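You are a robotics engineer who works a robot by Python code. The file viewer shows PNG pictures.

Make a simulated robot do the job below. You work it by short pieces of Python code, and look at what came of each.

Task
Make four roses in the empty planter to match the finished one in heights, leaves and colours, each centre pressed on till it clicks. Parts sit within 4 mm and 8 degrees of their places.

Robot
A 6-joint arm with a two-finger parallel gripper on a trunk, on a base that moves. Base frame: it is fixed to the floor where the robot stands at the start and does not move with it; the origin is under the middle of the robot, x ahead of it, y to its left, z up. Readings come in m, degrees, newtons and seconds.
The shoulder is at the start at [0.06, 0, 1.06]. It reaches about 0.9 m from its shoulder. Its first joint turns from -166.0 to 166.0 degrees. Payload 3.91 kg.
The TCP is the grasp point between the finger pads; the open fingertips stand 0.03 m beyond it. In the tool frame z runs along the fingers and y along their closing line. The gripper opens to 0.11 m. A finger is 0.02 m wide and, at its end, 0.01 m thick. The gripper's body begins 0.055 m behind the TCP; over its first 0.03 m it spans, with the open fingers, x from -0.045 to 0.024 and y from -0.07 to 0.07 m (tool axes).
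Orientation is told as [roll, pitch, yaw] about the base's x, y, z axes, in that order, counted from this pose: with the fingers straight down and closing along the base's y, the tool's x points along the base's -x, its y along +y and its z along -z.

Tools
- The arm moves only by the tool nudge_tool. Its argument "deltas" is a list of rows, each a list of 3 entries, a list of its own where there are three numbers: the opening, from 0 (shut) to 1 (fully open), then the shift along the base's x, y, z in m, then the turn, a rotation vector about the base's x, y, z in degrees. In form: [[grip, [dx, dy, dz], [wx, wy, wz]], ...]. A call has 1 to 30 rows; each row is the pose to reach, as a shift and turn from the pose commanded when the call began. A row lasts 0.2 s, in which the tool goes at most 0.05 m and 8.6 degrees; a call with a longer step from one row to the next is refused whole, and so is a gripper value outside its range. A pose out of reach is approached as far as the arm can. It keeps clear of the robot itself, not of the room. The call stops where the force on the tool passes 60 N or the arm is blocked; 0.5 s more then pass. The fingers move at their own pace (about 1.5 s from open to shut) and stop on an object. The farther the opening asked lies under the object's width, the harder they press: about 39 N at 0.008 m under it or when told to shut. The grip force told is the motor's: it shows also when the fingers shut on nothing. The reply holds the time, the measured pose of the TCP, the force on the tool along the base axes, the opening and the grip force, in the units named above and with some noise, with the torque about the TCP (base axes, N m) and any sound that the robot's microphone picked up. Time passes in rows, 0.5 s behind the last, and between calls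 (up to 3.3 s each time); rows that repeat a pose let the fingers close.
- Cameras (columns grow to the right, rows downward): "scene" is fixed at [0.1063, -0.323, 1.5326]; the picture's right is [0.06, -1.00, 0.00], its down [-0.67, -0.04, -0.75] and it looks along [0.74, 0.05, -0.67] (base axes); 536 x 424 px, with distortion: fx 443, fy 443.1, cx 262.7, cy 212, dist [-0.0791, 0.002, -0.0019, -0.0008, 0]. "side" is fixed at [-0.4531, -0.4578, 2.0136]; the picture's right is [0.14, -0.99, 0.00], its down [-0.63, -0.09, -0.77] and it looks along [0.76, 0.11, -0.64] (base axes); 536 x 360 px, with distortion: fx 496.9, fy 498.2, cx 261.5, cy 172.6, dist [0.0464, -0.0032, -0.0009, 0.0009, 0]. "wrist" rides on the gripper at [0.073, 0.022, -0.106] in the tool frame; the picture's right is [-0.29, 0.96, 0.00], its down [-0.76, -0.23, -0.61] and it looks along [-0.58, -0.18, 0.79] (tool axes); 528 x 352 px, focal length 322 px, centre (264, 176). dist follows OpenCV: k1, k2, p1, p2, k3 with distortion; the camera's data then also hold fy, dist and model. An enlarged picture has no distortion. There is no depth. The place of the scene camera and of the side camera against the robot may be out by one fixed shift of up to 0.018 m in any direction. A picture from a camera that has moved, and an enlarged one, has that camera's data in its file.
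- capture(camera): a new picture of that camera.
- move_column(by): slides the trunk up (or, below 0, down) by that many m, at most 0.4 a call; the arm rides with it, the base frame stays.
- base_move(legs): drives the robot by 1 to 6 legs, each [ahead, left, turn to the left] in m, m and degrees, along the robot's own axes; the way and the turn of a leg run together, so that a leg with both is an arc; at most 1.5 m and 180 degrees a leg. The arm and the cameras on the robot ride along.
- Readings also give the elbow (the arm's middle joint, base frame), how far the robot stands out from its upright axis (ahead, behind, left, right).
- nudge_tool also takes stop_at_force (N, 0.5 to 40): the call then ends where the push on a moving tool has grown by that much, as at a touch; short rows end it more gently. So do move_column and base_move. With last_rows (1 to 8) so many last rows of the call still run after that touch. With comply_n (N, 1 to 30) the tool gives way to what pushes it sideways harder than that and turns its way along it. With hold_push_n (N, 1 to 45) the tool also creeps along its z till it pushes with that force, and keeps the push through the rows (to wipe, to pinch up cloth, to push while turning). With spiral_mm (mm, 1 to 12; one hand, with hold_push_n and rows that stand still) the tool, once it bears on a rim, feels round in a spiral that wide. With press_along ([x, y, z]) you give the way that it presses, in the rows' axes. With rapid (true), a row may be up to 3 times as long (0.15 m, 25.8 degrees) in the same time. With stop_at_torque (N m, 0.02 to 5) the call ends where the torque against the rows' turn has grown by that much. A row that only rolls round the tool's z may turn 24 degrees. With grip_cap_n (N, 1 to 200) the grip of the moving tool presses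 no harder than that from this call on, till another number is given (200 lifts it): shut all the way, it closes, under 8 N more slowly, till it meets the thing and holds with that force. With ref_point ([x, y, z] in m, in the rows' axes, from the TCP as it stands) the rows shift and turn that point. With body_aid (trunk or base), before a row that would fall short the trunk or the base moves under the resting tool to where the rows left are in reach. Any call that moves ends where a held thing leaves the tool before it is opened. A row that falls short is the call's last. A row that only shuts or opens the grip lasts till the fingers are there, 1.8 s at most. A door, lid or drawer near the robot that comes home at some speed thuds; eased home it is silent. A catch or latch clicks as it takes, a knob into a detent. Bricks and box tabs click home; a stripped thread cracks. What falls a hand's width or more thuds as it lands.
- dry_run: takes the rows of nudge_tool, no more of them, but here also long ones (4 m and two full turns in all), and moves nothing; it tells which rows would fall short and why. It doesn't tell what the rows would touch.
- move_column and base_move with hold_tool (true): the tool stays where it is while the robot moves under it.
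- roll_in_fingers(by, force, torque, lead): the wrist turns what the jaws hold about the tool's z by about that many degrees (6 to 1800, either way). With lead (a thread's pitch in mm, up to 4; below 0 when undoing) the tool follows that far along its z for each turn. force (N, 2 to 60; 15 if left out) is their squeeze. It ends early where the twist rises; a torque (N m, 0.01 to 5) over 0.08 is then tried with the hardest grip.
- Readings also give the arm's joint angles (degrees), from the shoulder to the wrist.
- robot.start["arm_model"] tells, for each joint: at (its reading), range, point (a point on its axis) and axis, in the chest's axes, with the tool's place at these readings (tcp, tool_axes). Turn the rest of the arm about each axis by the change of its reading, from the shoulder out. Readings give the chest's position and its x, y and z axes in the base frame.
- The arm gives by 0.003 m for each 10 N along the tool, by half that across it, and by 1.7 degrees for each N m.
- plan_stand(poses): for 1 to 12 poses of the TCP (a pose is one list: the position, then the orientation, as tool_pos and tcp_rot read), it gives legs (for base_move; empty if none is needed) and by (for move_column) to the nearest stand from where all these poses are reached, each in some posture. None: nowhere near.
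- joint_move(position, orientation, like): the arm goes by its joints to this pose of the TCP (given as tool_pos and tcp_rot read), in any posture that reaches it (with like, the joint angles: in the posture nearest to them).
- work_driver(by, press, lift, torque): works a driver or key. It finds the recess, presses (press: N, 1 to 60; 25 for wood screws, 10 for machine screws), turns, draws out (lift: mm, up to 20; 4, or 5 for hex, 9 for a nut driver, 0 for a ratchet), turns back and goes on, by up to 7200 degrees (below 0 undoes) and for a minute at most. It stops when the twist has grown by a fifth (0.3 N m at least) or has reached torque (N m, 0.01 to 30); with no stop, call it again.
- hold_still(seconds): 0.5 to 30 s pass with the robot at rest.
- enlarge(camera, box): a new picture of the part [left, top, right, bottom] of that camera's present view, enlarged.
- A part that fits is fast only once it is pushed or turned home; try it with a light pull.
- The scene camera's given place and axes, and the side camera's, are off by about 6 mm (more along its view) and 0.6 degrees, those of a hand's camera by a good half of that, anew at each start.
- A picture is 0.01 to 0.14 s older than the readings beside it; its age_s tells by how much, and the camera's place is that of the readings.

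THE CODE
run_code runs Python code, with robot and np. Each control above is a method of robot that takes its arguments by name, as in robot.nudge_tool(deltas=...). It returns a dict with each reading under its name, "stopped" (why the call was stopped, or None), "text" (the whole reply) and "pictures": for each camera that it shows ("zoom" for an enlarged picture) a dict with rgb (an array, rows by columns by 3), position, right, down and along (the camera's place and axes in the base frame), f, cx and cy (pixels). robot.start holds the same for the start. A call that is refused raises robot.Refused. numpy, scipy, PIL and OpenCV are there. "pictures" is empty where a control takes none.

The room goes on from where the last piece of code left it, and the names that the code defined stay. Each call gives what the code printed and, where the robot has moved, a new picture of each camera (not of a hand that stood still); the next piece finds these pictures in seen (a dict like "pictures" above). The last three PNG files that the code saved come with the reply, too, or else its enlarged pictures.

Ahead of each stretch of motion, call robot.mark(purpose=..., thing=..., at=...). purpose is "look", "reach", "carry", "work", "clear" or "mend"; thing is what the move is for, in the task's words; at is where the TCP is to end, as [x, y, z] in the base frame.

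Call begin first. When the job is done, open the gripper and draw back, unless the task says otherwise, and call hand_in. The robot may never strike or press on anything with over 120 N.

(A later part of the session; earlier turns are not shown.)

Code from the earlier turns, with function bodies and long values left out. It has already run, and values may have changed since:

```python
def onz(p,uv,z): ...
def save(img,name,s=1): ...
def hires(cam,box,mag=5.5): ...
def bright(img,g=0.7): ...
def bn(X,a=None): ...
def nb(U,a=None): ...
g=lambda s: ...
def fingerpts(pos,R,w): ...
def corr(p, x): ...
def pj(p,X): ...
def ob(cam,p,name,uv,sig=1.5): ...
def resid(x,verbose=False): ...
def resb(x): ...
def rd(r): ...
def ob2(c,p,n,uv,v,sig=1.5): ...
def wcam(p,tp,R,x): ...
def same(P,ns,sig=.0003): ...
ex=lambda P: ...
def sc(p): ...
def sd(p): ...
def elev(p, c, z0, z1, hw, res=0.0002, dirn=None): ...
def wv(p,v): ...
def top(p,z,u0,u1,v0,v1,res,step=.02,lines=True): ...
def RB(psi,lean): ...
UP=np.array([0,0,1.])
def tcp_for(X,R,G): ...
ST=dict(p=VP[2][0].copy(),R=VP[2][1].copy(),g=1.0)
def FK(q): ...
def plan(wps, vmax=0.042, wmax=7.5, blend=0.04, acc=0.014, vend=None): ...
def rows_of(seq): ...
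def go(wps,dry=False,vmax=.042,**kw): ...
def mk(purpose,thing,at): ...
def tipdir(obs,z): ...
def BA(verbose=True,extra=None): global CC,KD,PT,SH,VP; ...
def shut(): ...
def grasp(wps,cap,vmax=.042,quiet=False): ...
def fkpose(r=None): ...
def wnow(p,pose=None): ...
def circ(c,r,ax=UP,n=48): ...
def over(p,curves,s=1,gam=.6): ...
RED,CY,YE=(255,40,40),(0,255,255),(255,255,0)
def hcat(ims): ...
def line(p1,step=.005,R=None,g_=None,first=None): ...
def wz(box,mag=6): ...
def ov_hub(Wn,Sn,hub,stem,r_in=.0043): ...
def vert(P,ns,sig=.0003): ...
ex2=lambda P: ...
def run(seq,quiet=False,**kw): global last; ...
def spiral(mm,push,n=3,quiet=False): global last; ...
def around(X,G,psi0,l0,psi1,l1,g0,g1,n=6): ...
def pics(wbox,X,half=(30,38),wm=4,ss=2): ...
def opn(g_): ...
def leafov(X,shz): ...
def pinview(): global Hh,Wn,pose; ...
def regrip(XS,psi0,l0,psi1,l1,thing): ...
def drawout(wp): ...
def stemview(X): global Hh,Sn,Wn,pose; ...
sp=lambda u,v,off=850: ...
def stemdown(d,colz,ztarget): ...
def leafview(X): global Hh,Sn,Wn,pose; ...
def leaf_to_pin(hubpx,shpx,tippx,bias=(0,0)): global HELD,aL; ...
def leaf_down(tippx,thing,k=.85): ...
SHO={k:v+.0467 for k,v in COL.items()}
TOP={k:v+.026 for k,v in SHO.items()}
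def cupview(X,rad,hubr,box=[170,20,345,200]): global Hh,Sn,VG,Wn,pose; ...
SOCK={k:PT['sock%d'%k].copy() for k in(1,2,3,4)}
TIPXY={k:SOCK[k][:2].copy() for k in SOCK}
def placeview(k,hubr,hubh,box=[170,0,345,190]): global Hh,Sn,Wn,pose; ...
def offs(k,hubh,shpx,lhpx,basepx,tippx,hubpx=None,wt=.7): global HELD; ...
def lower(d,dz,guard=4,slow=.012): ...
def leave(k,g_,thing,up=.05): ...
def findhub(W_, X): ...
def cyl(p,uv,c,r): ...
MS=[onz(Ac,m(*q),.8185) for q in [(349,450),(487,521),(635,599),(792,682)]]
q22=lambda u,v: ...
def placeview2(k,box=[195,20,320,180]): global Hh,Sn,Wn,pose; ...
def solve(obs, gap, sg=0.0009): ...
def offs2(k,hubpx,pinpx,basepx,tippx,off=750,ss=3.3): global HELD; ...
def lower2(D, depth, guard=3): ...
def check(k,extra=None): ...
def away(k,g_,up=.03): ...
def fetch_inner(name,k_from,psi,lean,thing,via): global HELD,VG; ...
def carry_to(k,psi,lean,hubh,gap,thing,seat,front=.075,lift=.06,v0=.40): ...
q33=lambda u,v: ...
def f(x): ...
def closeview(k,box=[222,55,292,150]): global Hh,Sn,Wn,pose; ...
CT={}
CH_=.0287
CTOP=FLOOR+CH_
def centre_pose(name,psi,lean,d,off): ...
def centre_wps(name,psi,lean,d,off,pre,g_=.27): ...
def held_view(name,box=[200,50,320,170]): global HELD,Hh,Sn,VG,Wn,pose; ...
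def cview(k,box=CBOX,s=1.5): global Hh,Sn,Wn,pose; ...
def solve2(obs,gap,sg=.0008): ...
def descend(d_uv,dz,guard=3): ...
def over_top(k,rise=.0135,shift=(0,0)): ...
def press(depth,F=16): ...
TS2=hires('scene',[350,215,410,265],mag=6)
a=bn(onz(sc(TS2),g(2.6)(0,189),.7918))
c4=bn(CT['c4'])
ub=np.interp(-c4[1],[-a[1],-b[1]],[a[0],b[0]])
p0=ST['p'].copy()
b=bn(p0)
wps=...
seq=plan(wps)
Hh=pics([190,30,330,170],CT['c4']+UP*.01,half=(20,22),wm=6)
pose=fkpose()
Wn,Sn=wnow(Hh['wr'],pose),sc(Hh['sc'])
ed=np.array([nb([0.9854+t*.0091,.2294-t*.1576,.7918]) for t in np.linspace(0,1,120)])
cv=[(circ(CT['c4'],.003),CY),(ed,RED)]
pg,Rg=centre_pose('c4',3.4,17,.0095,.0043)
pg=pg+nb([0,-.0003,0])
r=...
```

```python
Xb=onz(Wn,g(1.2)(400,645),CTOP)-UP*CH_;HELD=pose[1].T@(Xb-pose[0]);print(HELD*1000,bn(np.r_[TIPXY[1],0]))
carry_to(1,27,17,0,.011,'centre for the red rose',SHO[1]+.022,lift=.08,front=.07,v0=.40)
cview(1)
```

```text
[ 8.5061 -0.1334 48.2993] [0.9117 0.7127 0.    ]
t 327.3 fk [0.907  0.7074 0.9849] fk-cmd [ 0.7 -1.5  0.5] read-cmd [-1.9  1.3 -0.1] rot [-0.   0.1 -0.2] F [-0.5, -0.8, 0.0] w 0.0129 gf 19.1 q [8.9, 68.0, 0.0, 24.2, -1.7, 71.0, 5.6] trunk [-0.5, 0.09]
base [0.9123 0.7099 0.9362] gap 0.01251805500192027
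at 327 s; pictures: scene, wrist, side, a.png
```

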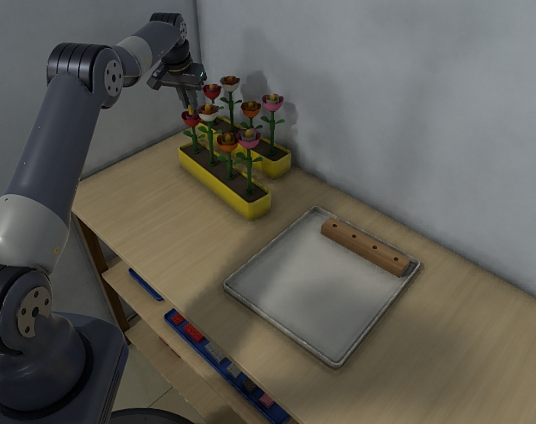

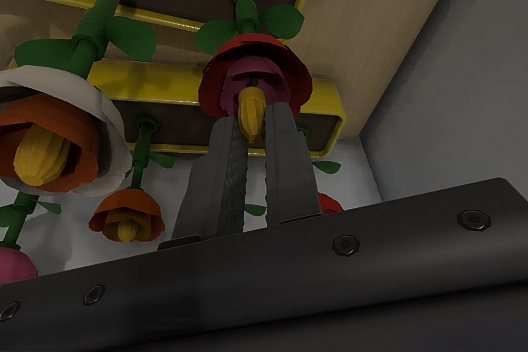

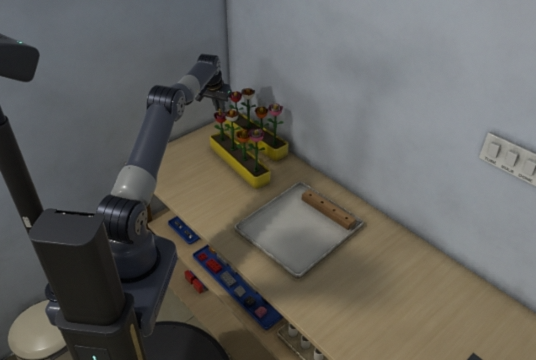

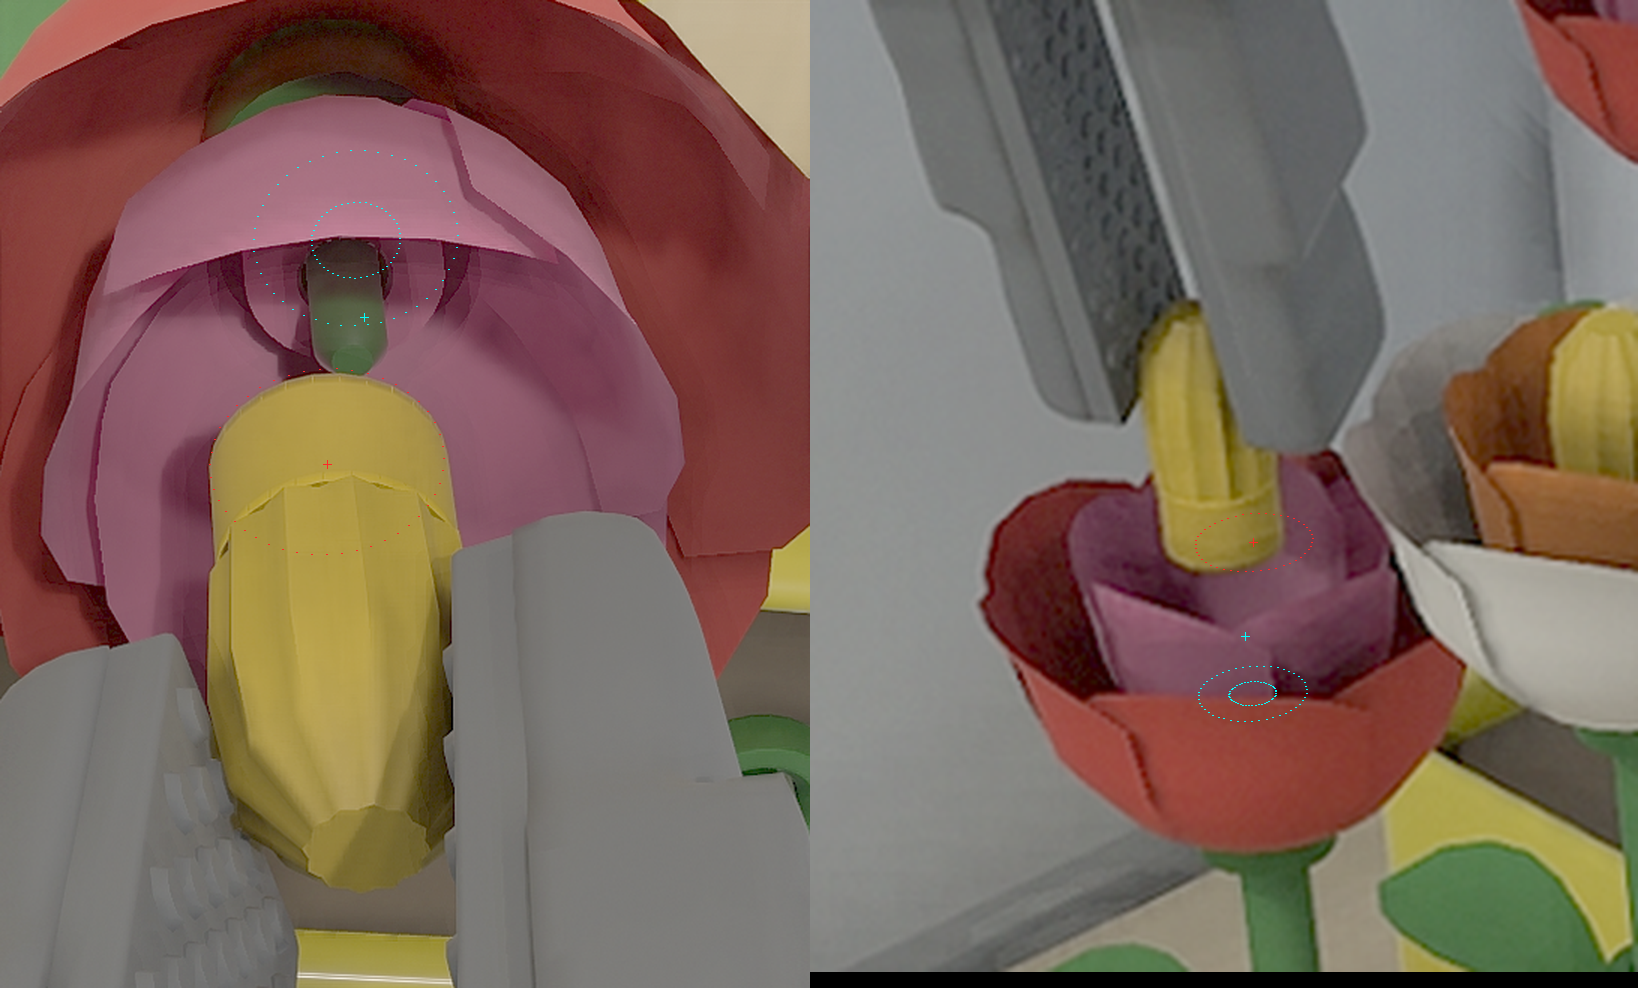

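```python
B=onz(Wn,g(1.5)(329,467),(pose[0]+pose[1]@HELD)[2]);HELD=pose[1].T@(B-pose[0])
Tt=onz(Wn,g(1.5)(353,361),TOP[1]);print(bn(Tt),bn(Tt-B)*1000)
Hb=onz(Wn,g(1.5)(345,277),TOP[1]-.0072);print('hub',bn(Hb));TH=Tt-Hb
ZF=SHO[1]+.034;F1=[onz(Wn,g(1.5)(*p),ZF) for p in((104,293),(556,262))];T1=Tt.copy();print([np.linalg.norm((f-Tt)[:2]) for f in F1])
B2=onz(Sn,g(4)(1224-810,544),B[2]);T2=onz(Sn,g(4)(1244-810,636),TOP[1]);print(bn(B2),bn(T2),bn(T2-B2)*1000)
D=solve2([(Wn,B,Tt,.0003,.0003),(Sn,B2,T2,.0004,.0008)],B[2]-TOP[1])
d_=bn(D);assert np.abs(d_[:2]).max()<.004
r=descend((d_[0]-.0002,d_[1]+.0001),-D[2]-.003);cview(1)
```

```text
[0.9148 0.7126 0.9237] [  2.3199   2.5843 -12.5181]
hub [0.9143 0.7125 0.9165]
[np.float64(0.017720864412073493), np.float64(0.01592762644167129)]
[0.9098 0.7119 0.9362] [0.9116 0.7129 0.9237] [  1.8187   0.9375 -12.5181]
tip-base [  2.8332   2.6255 -13.0889] sd [0.5101 0.2654 0.5661] res [-0.7136  0.2741  0.1281 -0.3633  0.5719]
t 328.3 fk [0.9101 0.7105 0.9746] fk-cmd [ 1.2 -1.2  0.3] read-cmd [-0.6  1.9 -1.4] rot [-0.1  0.1 -0.2] F [0.6, -0.6, -0.4] w 0.0129 gf 19.7 q [8.8, 69.6, 0.0, 22.8, -1.8, 70.8, 5.7] trunk [-0.5, 0.09]
base [0.9157 0.713  0.9259] gap 0.002189074116814571
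at 328 s; pictures: scene, wrist, side, a.png
```

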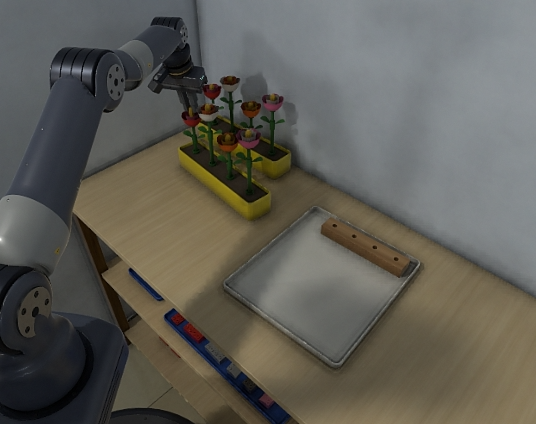

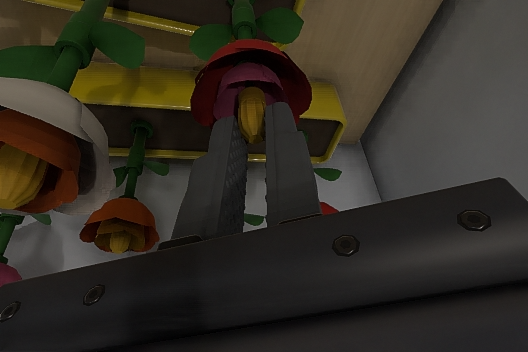

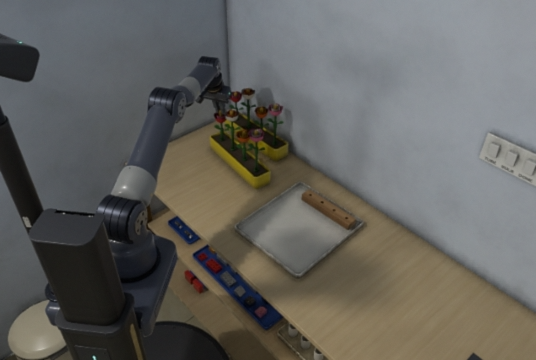

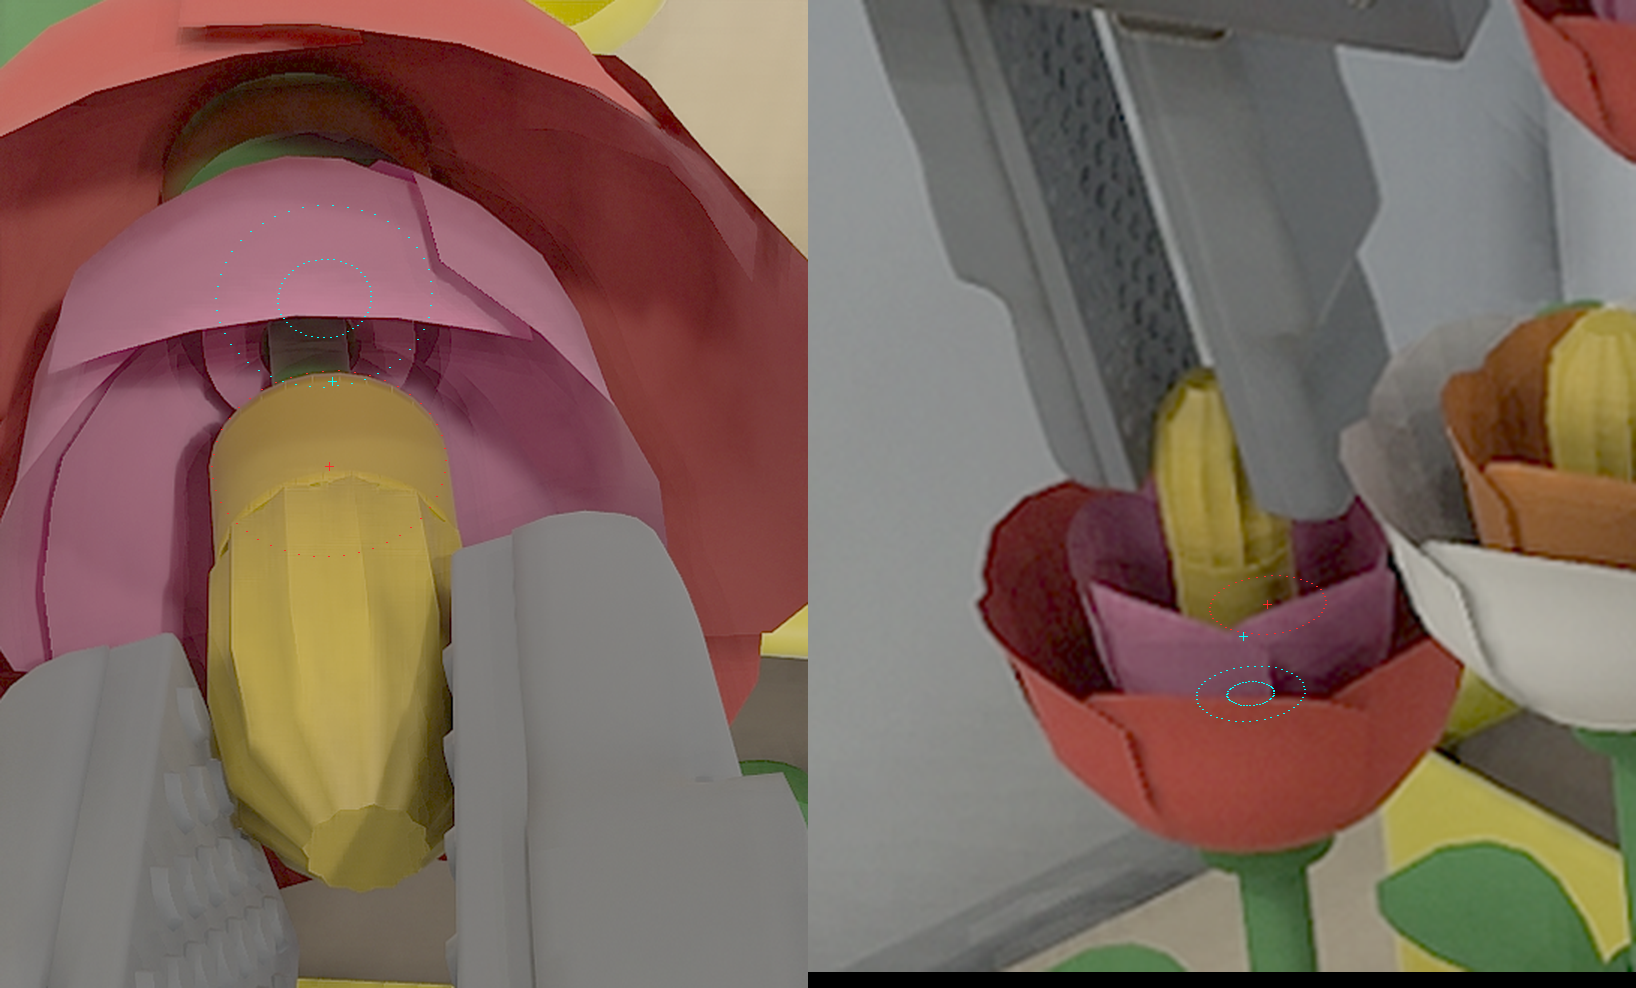

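```python
B=pose[0]+pose[1]@HELD
F2=[onz(Wn,g(1.5)(*p),ZF) for p in((50,372),(534,340))];sh=np.mean([b-a for a,b in zip(F1,F2)],0);print([bn(b-a)*1000 for a,b in zip(F1,F2)])
Tt=T1+sh;print(bn(Tt),bn(Tt-B)*1000,'by hub',bn(onz(Wn,g(1.5)(309,346),TOP[1]-.0072)+TH-B)*1000)
B2=onz(Sn,g(4)(1239-808,606),B[2]);T2=onz(Sn,g(4)(1242-808,636),TOP[1]);print(bn(B2),bn(T2),bn(T2-B2)*1000)
D=solve2([(Wn,B,Tt,.0003,.0003),(Sn,B2,T2,.0004,.0008)],B[2]-TOP[1])
```

```text
[array([ 0.6581, -0.0833,  0.    ]), array([0.684 , 0.1598, 0.    ])]
[0.9155 0.7126 0.9237] [-0.2024 -0.4147 -2.1891] by hub [-0.2185 -0.6087 -2.1891]
[0.9132 0.7151 0.9259] [0.9116 0.7129 0.9237] [-1.6537 -2.2107 -2.1891]
tip-base [-0.1941 -0.3951 -2.4122] sd [0.5111 0.2675 0.5602] res [-0.2789 -0.0573 -0.4413  0.3587  1.1787]
at 328 s; pictures: none, as the robot has not moved
```

```python
p0=ST['p'].copy()+nb([0,-.0002,0]);z0=fkpose()[0][2]
r=run([(p0-UP*z,ST['R'],0) for z in (.0009,.0018,.0028,.0038,.005,.0062,.0073)],stop_at_force=3);print('down',z0-fkpose()[0][2])
cview(1)
```

```text
t 330.1 fk [0.9105 0.7107 0.9676] fk-cmd [ 1.5 -0.7  0.6] read-cmd [ 0.2  2.8 -0.6] rot [-0.1  0.1 -0.2] F [-0.2, 0.2, 0.3] w 0.0129 gf 19.2 q [8.8, 70.0, 0.0, 23.2, -1.8, 70.0, 5.7] trunk [-0.5, 0.09]
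down 0.006977191989158693
base [0.916  0.7133 0.9189] gap -0.004788176525232668
at 330 s; pictures: scene, wrist, side, a.png
```

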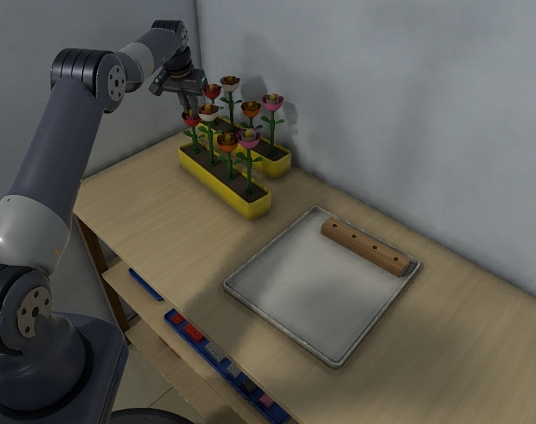

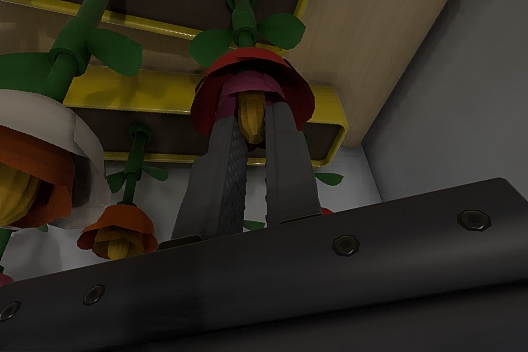

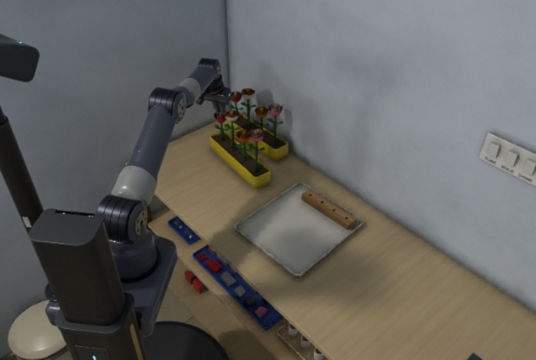

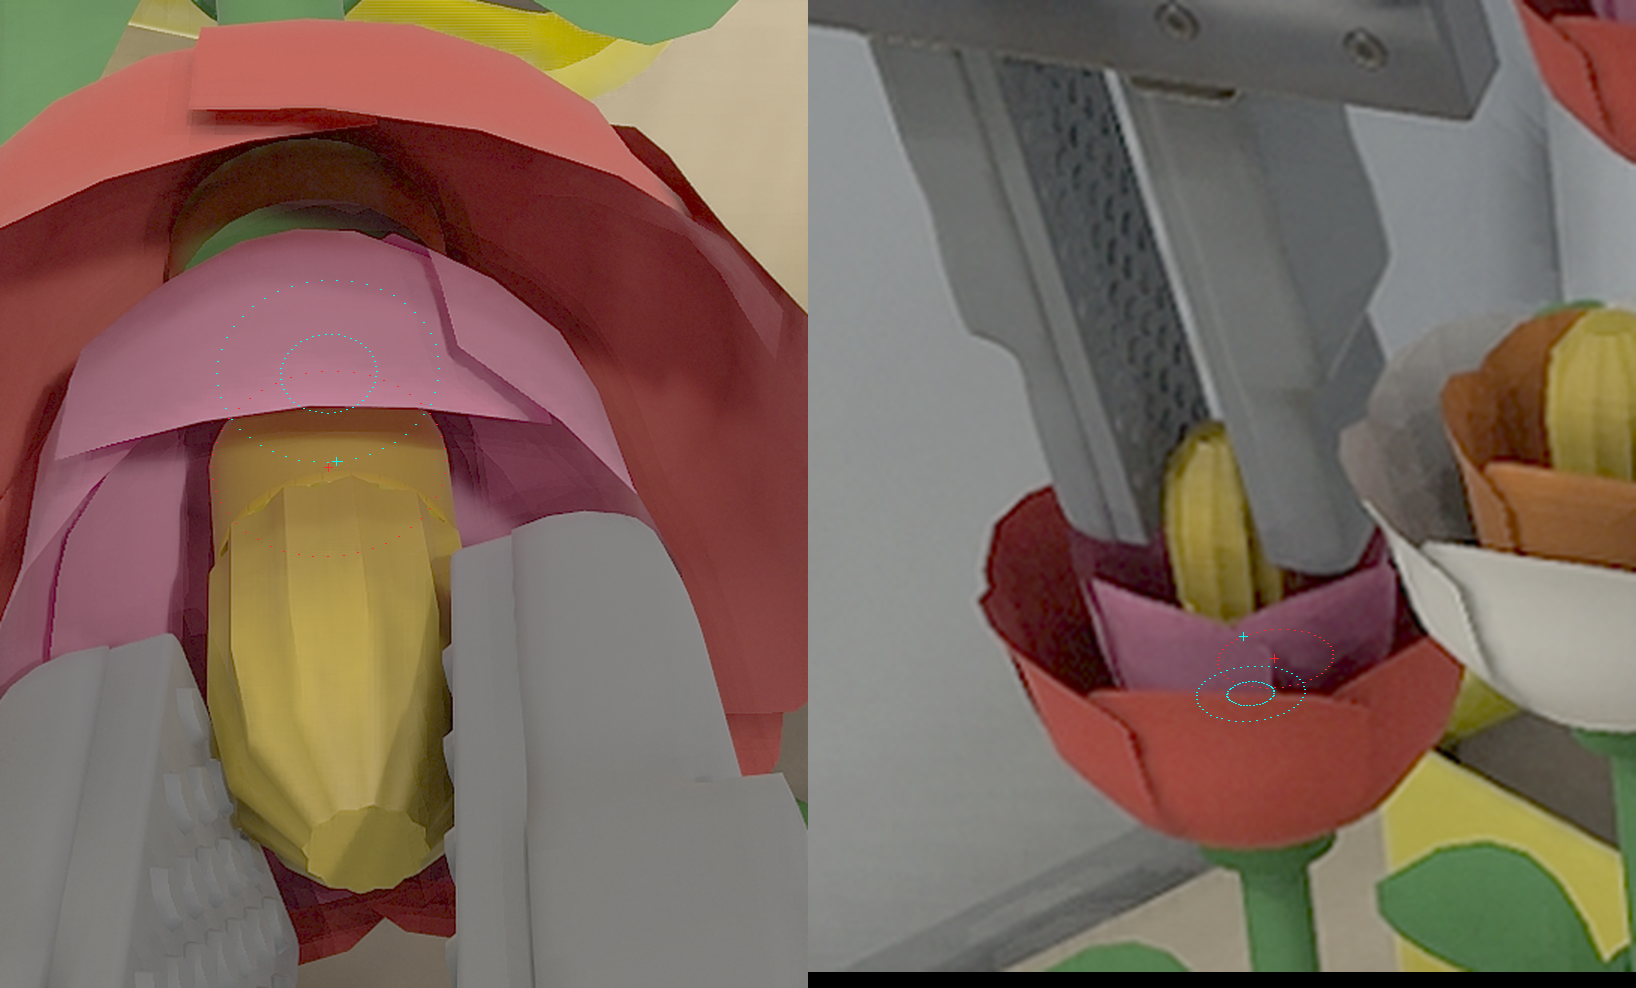

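```python
mk('work','centre of the red rose',ST['p']+UP*.005+nb([-.003,-.0015,0]))
r=over_top(1,rise=.0115,shift=(-.003,-.0015));Hc=check(1)
```

```text
t 332.4 fk [0.9079 0.7091 0.9787] fk-cmd [ 1.9 -0.9  0.2] read-cmd [ 0.9  2.  -1.2] rot [-0.2  0.  -0.1] F [-0.4, 0.9, 0.8] w 0.0002 gf 0.3 q [8.8, 68.6, 0.0, 24.1, -1.8, 70.4, 5.6] trunk [-0.5, 0.09]
at 332 s; pictures: scene, wrist, side, a.png
```

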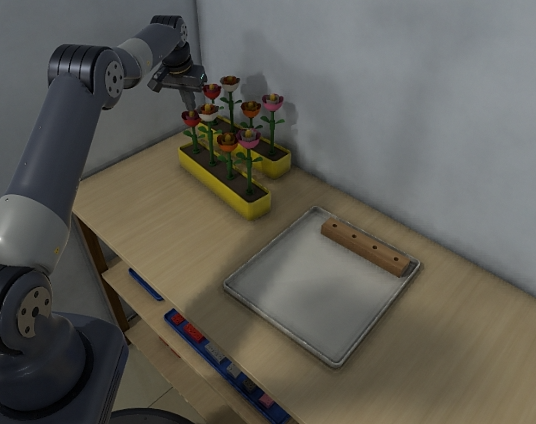

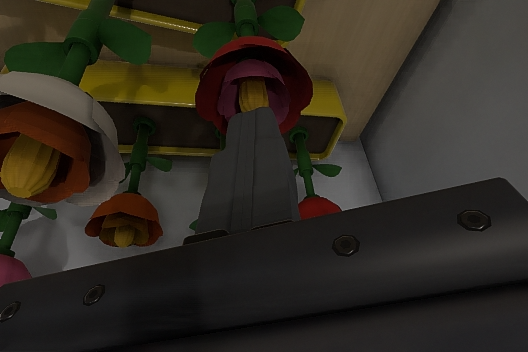

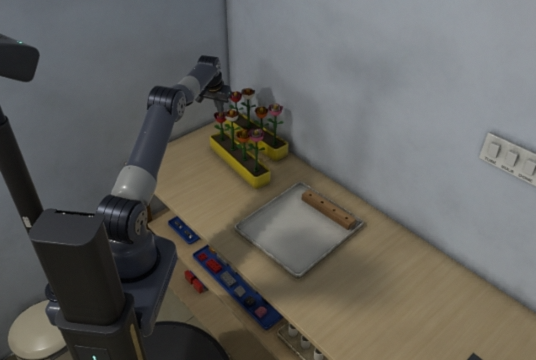

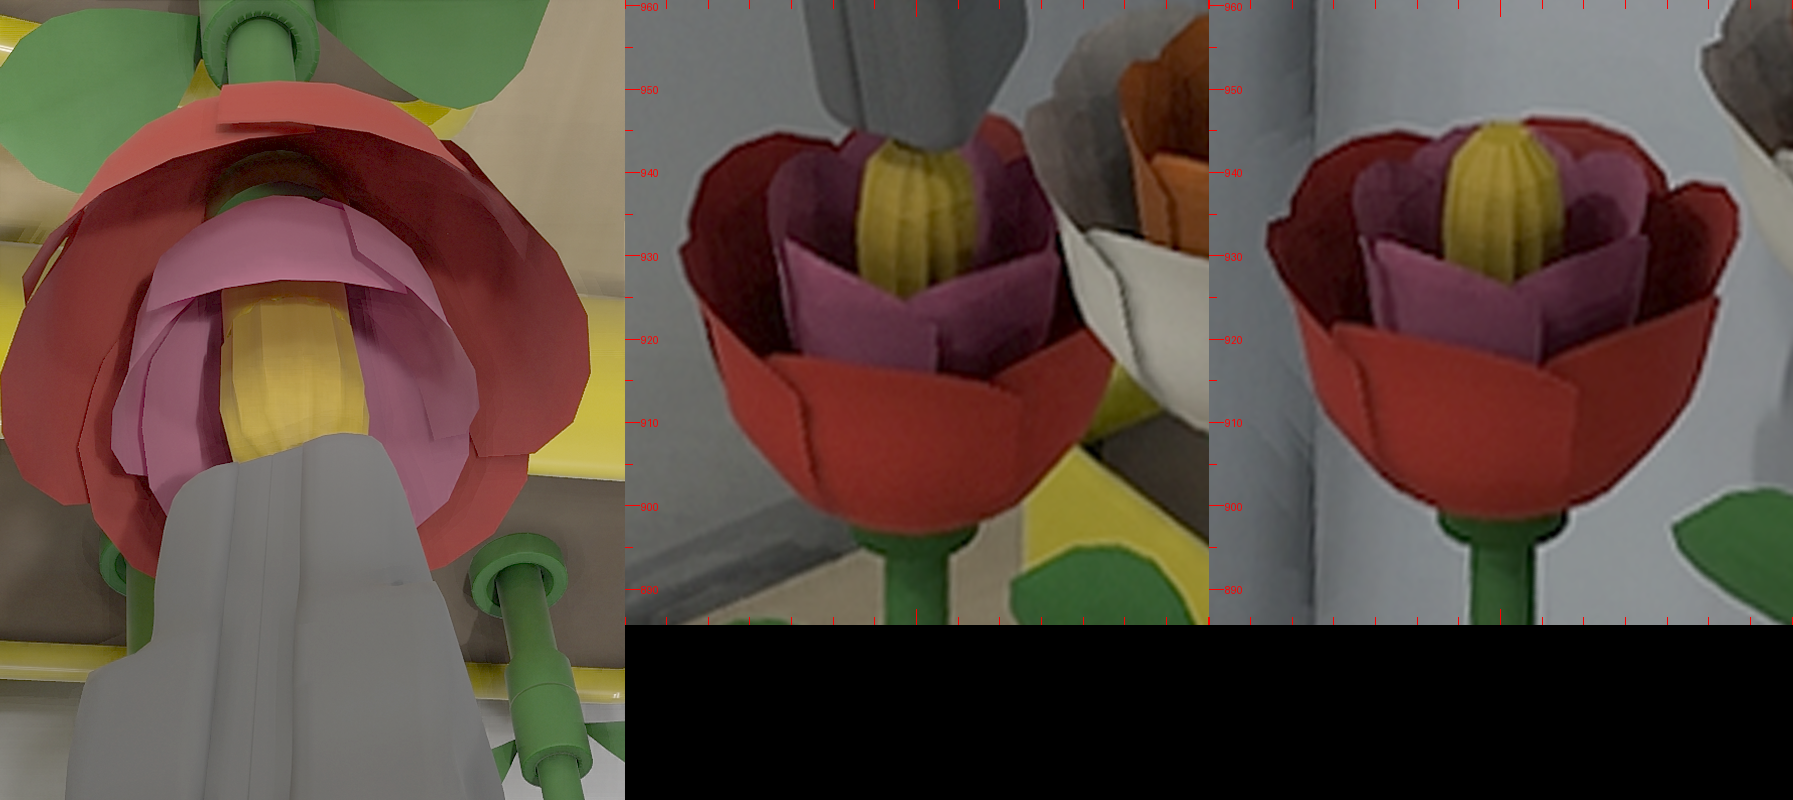

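```python
r=press(.0138);Hc=check(1)
```

```text
t 333.9 fk [0.9084 0.711  0.9729] fk-cmd [2.5 1.  8.2] read-cmd [0.  2.9 7.8] rot [-0.2 -0.6 -0. ] F [0.1, -0.4, 14.9] w 0.0002 gf 0.1 q [8.7, 68.7, 0.0, 25.0, -1.8, 68.8, 5.7] trunk [-0.5, 0.09]
['heard: snap']
['heard: snap']
at 334 s; pictures: scene, wrist, side, a.png
```

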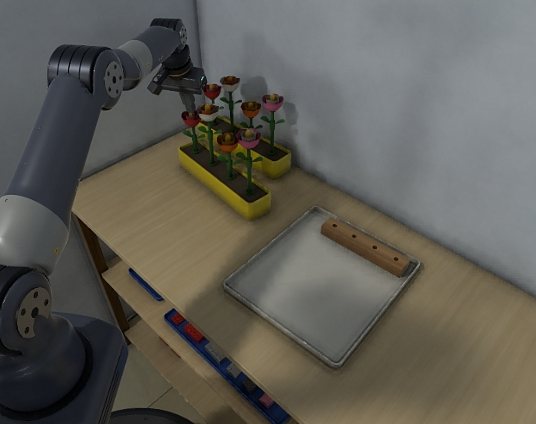

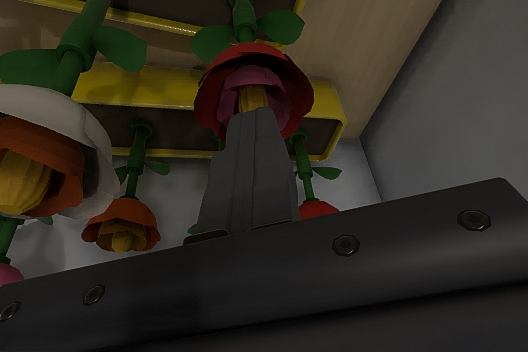

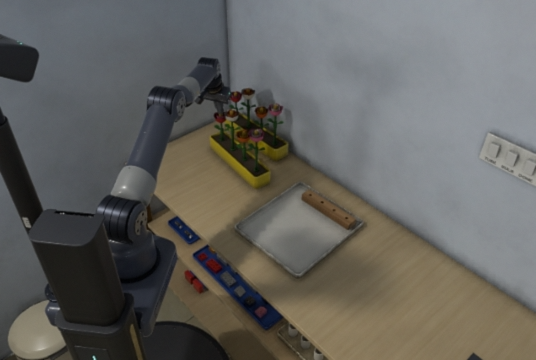

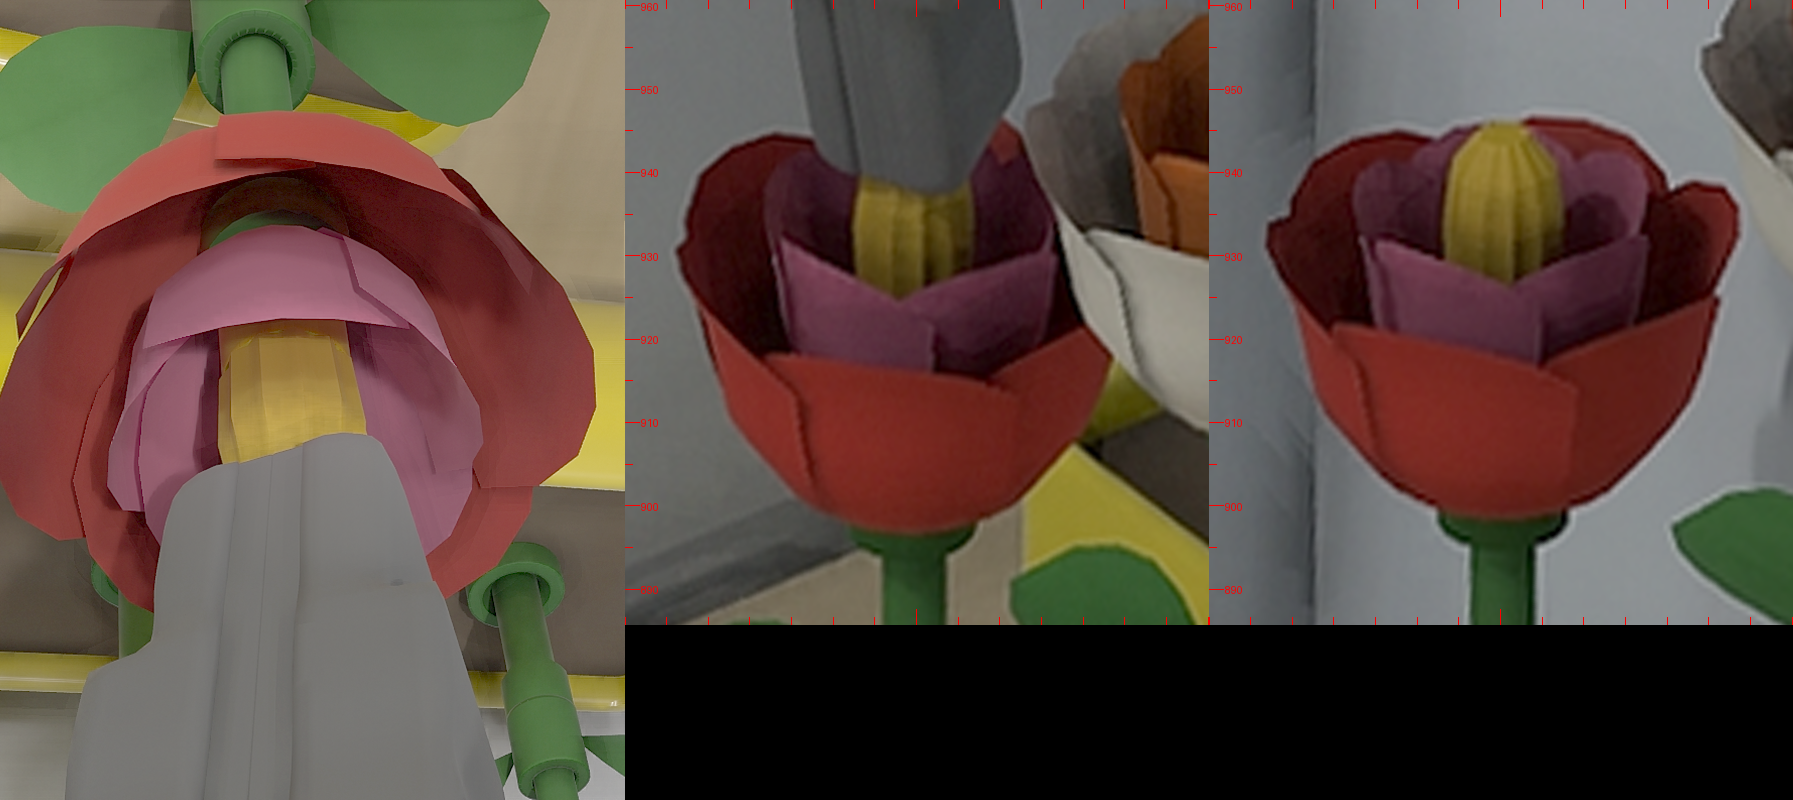

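```python
p0=ST['p'].copy();b=bn(p0)
pe=nb([.74,.64,1.07]);Re=RB(8,30)
wps=[(p0+UP*.04,ST['R'],0.02,.02),(nb([.82,.68,1.055]),RB(18,22),.5,.04),(pe,Re,1.0)]
seq=plan(wps);print(np.round([bn(s[0]) for s in seq],3))
t_=robot.dry_run(deltas=rows_of(seq))['text'];print(t_);assert 'every row' in t_
mk('clear','the finished roses',pe)
r=run(seq)
FS=hires('scene',[168,66,300,226],mag=6);save(bright(FS['rgb'],.7),'a.png')
```

```text
[[0.906 0.71  0.972]
 [0.905 0.71  0.992]
 [0.886 0.703 1.016]
 [0.855 0.692 1.035]
 [0.823 0.68  1.05 ]
 [0.793 0.667 1.06 ]
 [0.77  0.655 1.064]
 [0.753 0.647 1.068]
 [0.743 0.642 1.069]
 [0.74  0.64  1.07 ]]
every row is in reach
t 336.7 fk [0.742  0.6403 1.0697] fk-cmd [ 2.   0.3 -0.3] read-cmd [ 0.4  1.8 -1. ] rot [-0.2  0.1 -0.4] F [-0.7, 0.3, -0.8] w 0.1099 gf 0.1 q [0.3, 29.3, 0.0, 81.0, -22.5, 46.2, 45.3] trunk [-0.5, 0.09]
at 337 s; pictures: scene, wrist, side, a.png
```

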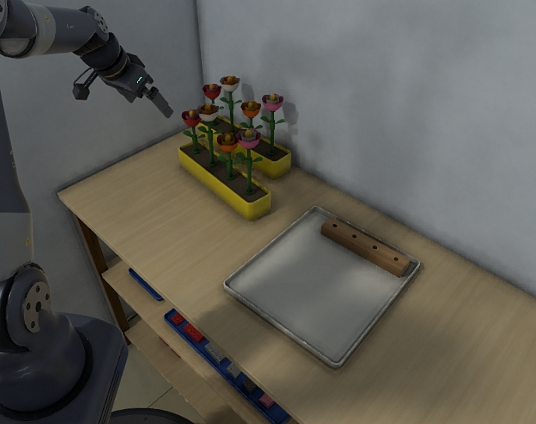

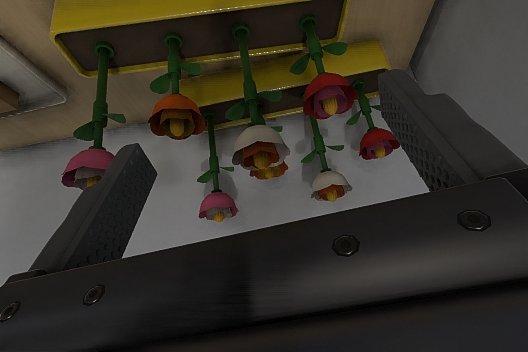

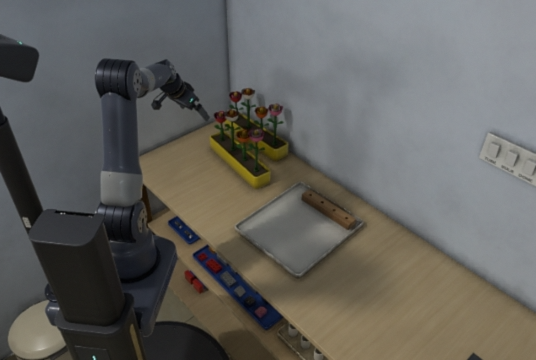

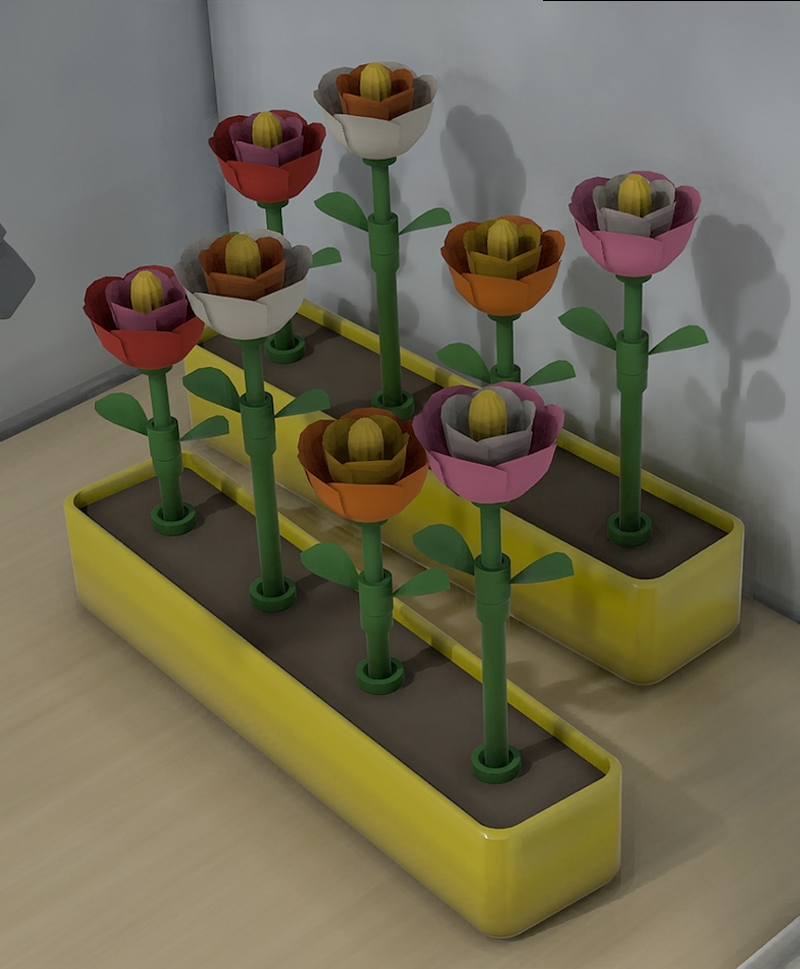

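```python
FW=hires('wrist',[50,0,420,235],mag=5);pose=fkpose();FWn=wnow(FW,pose);FSn=sc(FS)
save(bright(FW['rgb'],.55),'a.png')
ims=[];ims2=[]
for k in (1,2,3,4):
    ims.append(elev(FSn,SOCK[k][:2],.805,1.01,.05,res=.00022));ims2.append(elev(FSn,MS[k-1],.805,1.01,.05,res=.00022))
save(bright(hcat([ims[0],ims2[0],ims[1],ims2[1]]),.7),'b.png');save(bright(hcat([ims[2],ims2[2],ims[3],ims2[3]]),.7),'c.png')
print([bn(np.r_[m[:2],0]) for m in MS])
```

```text
[array([1.0495, 0.7926, 0.    ]), array([1.0518, 0.7137, 0.    ]), array([1.0533, 0.6332, 0.    ]), array([1.0546, 0.5529, 0.    ])]
at 337 s; pictures: a.png, b.png, c.png
```

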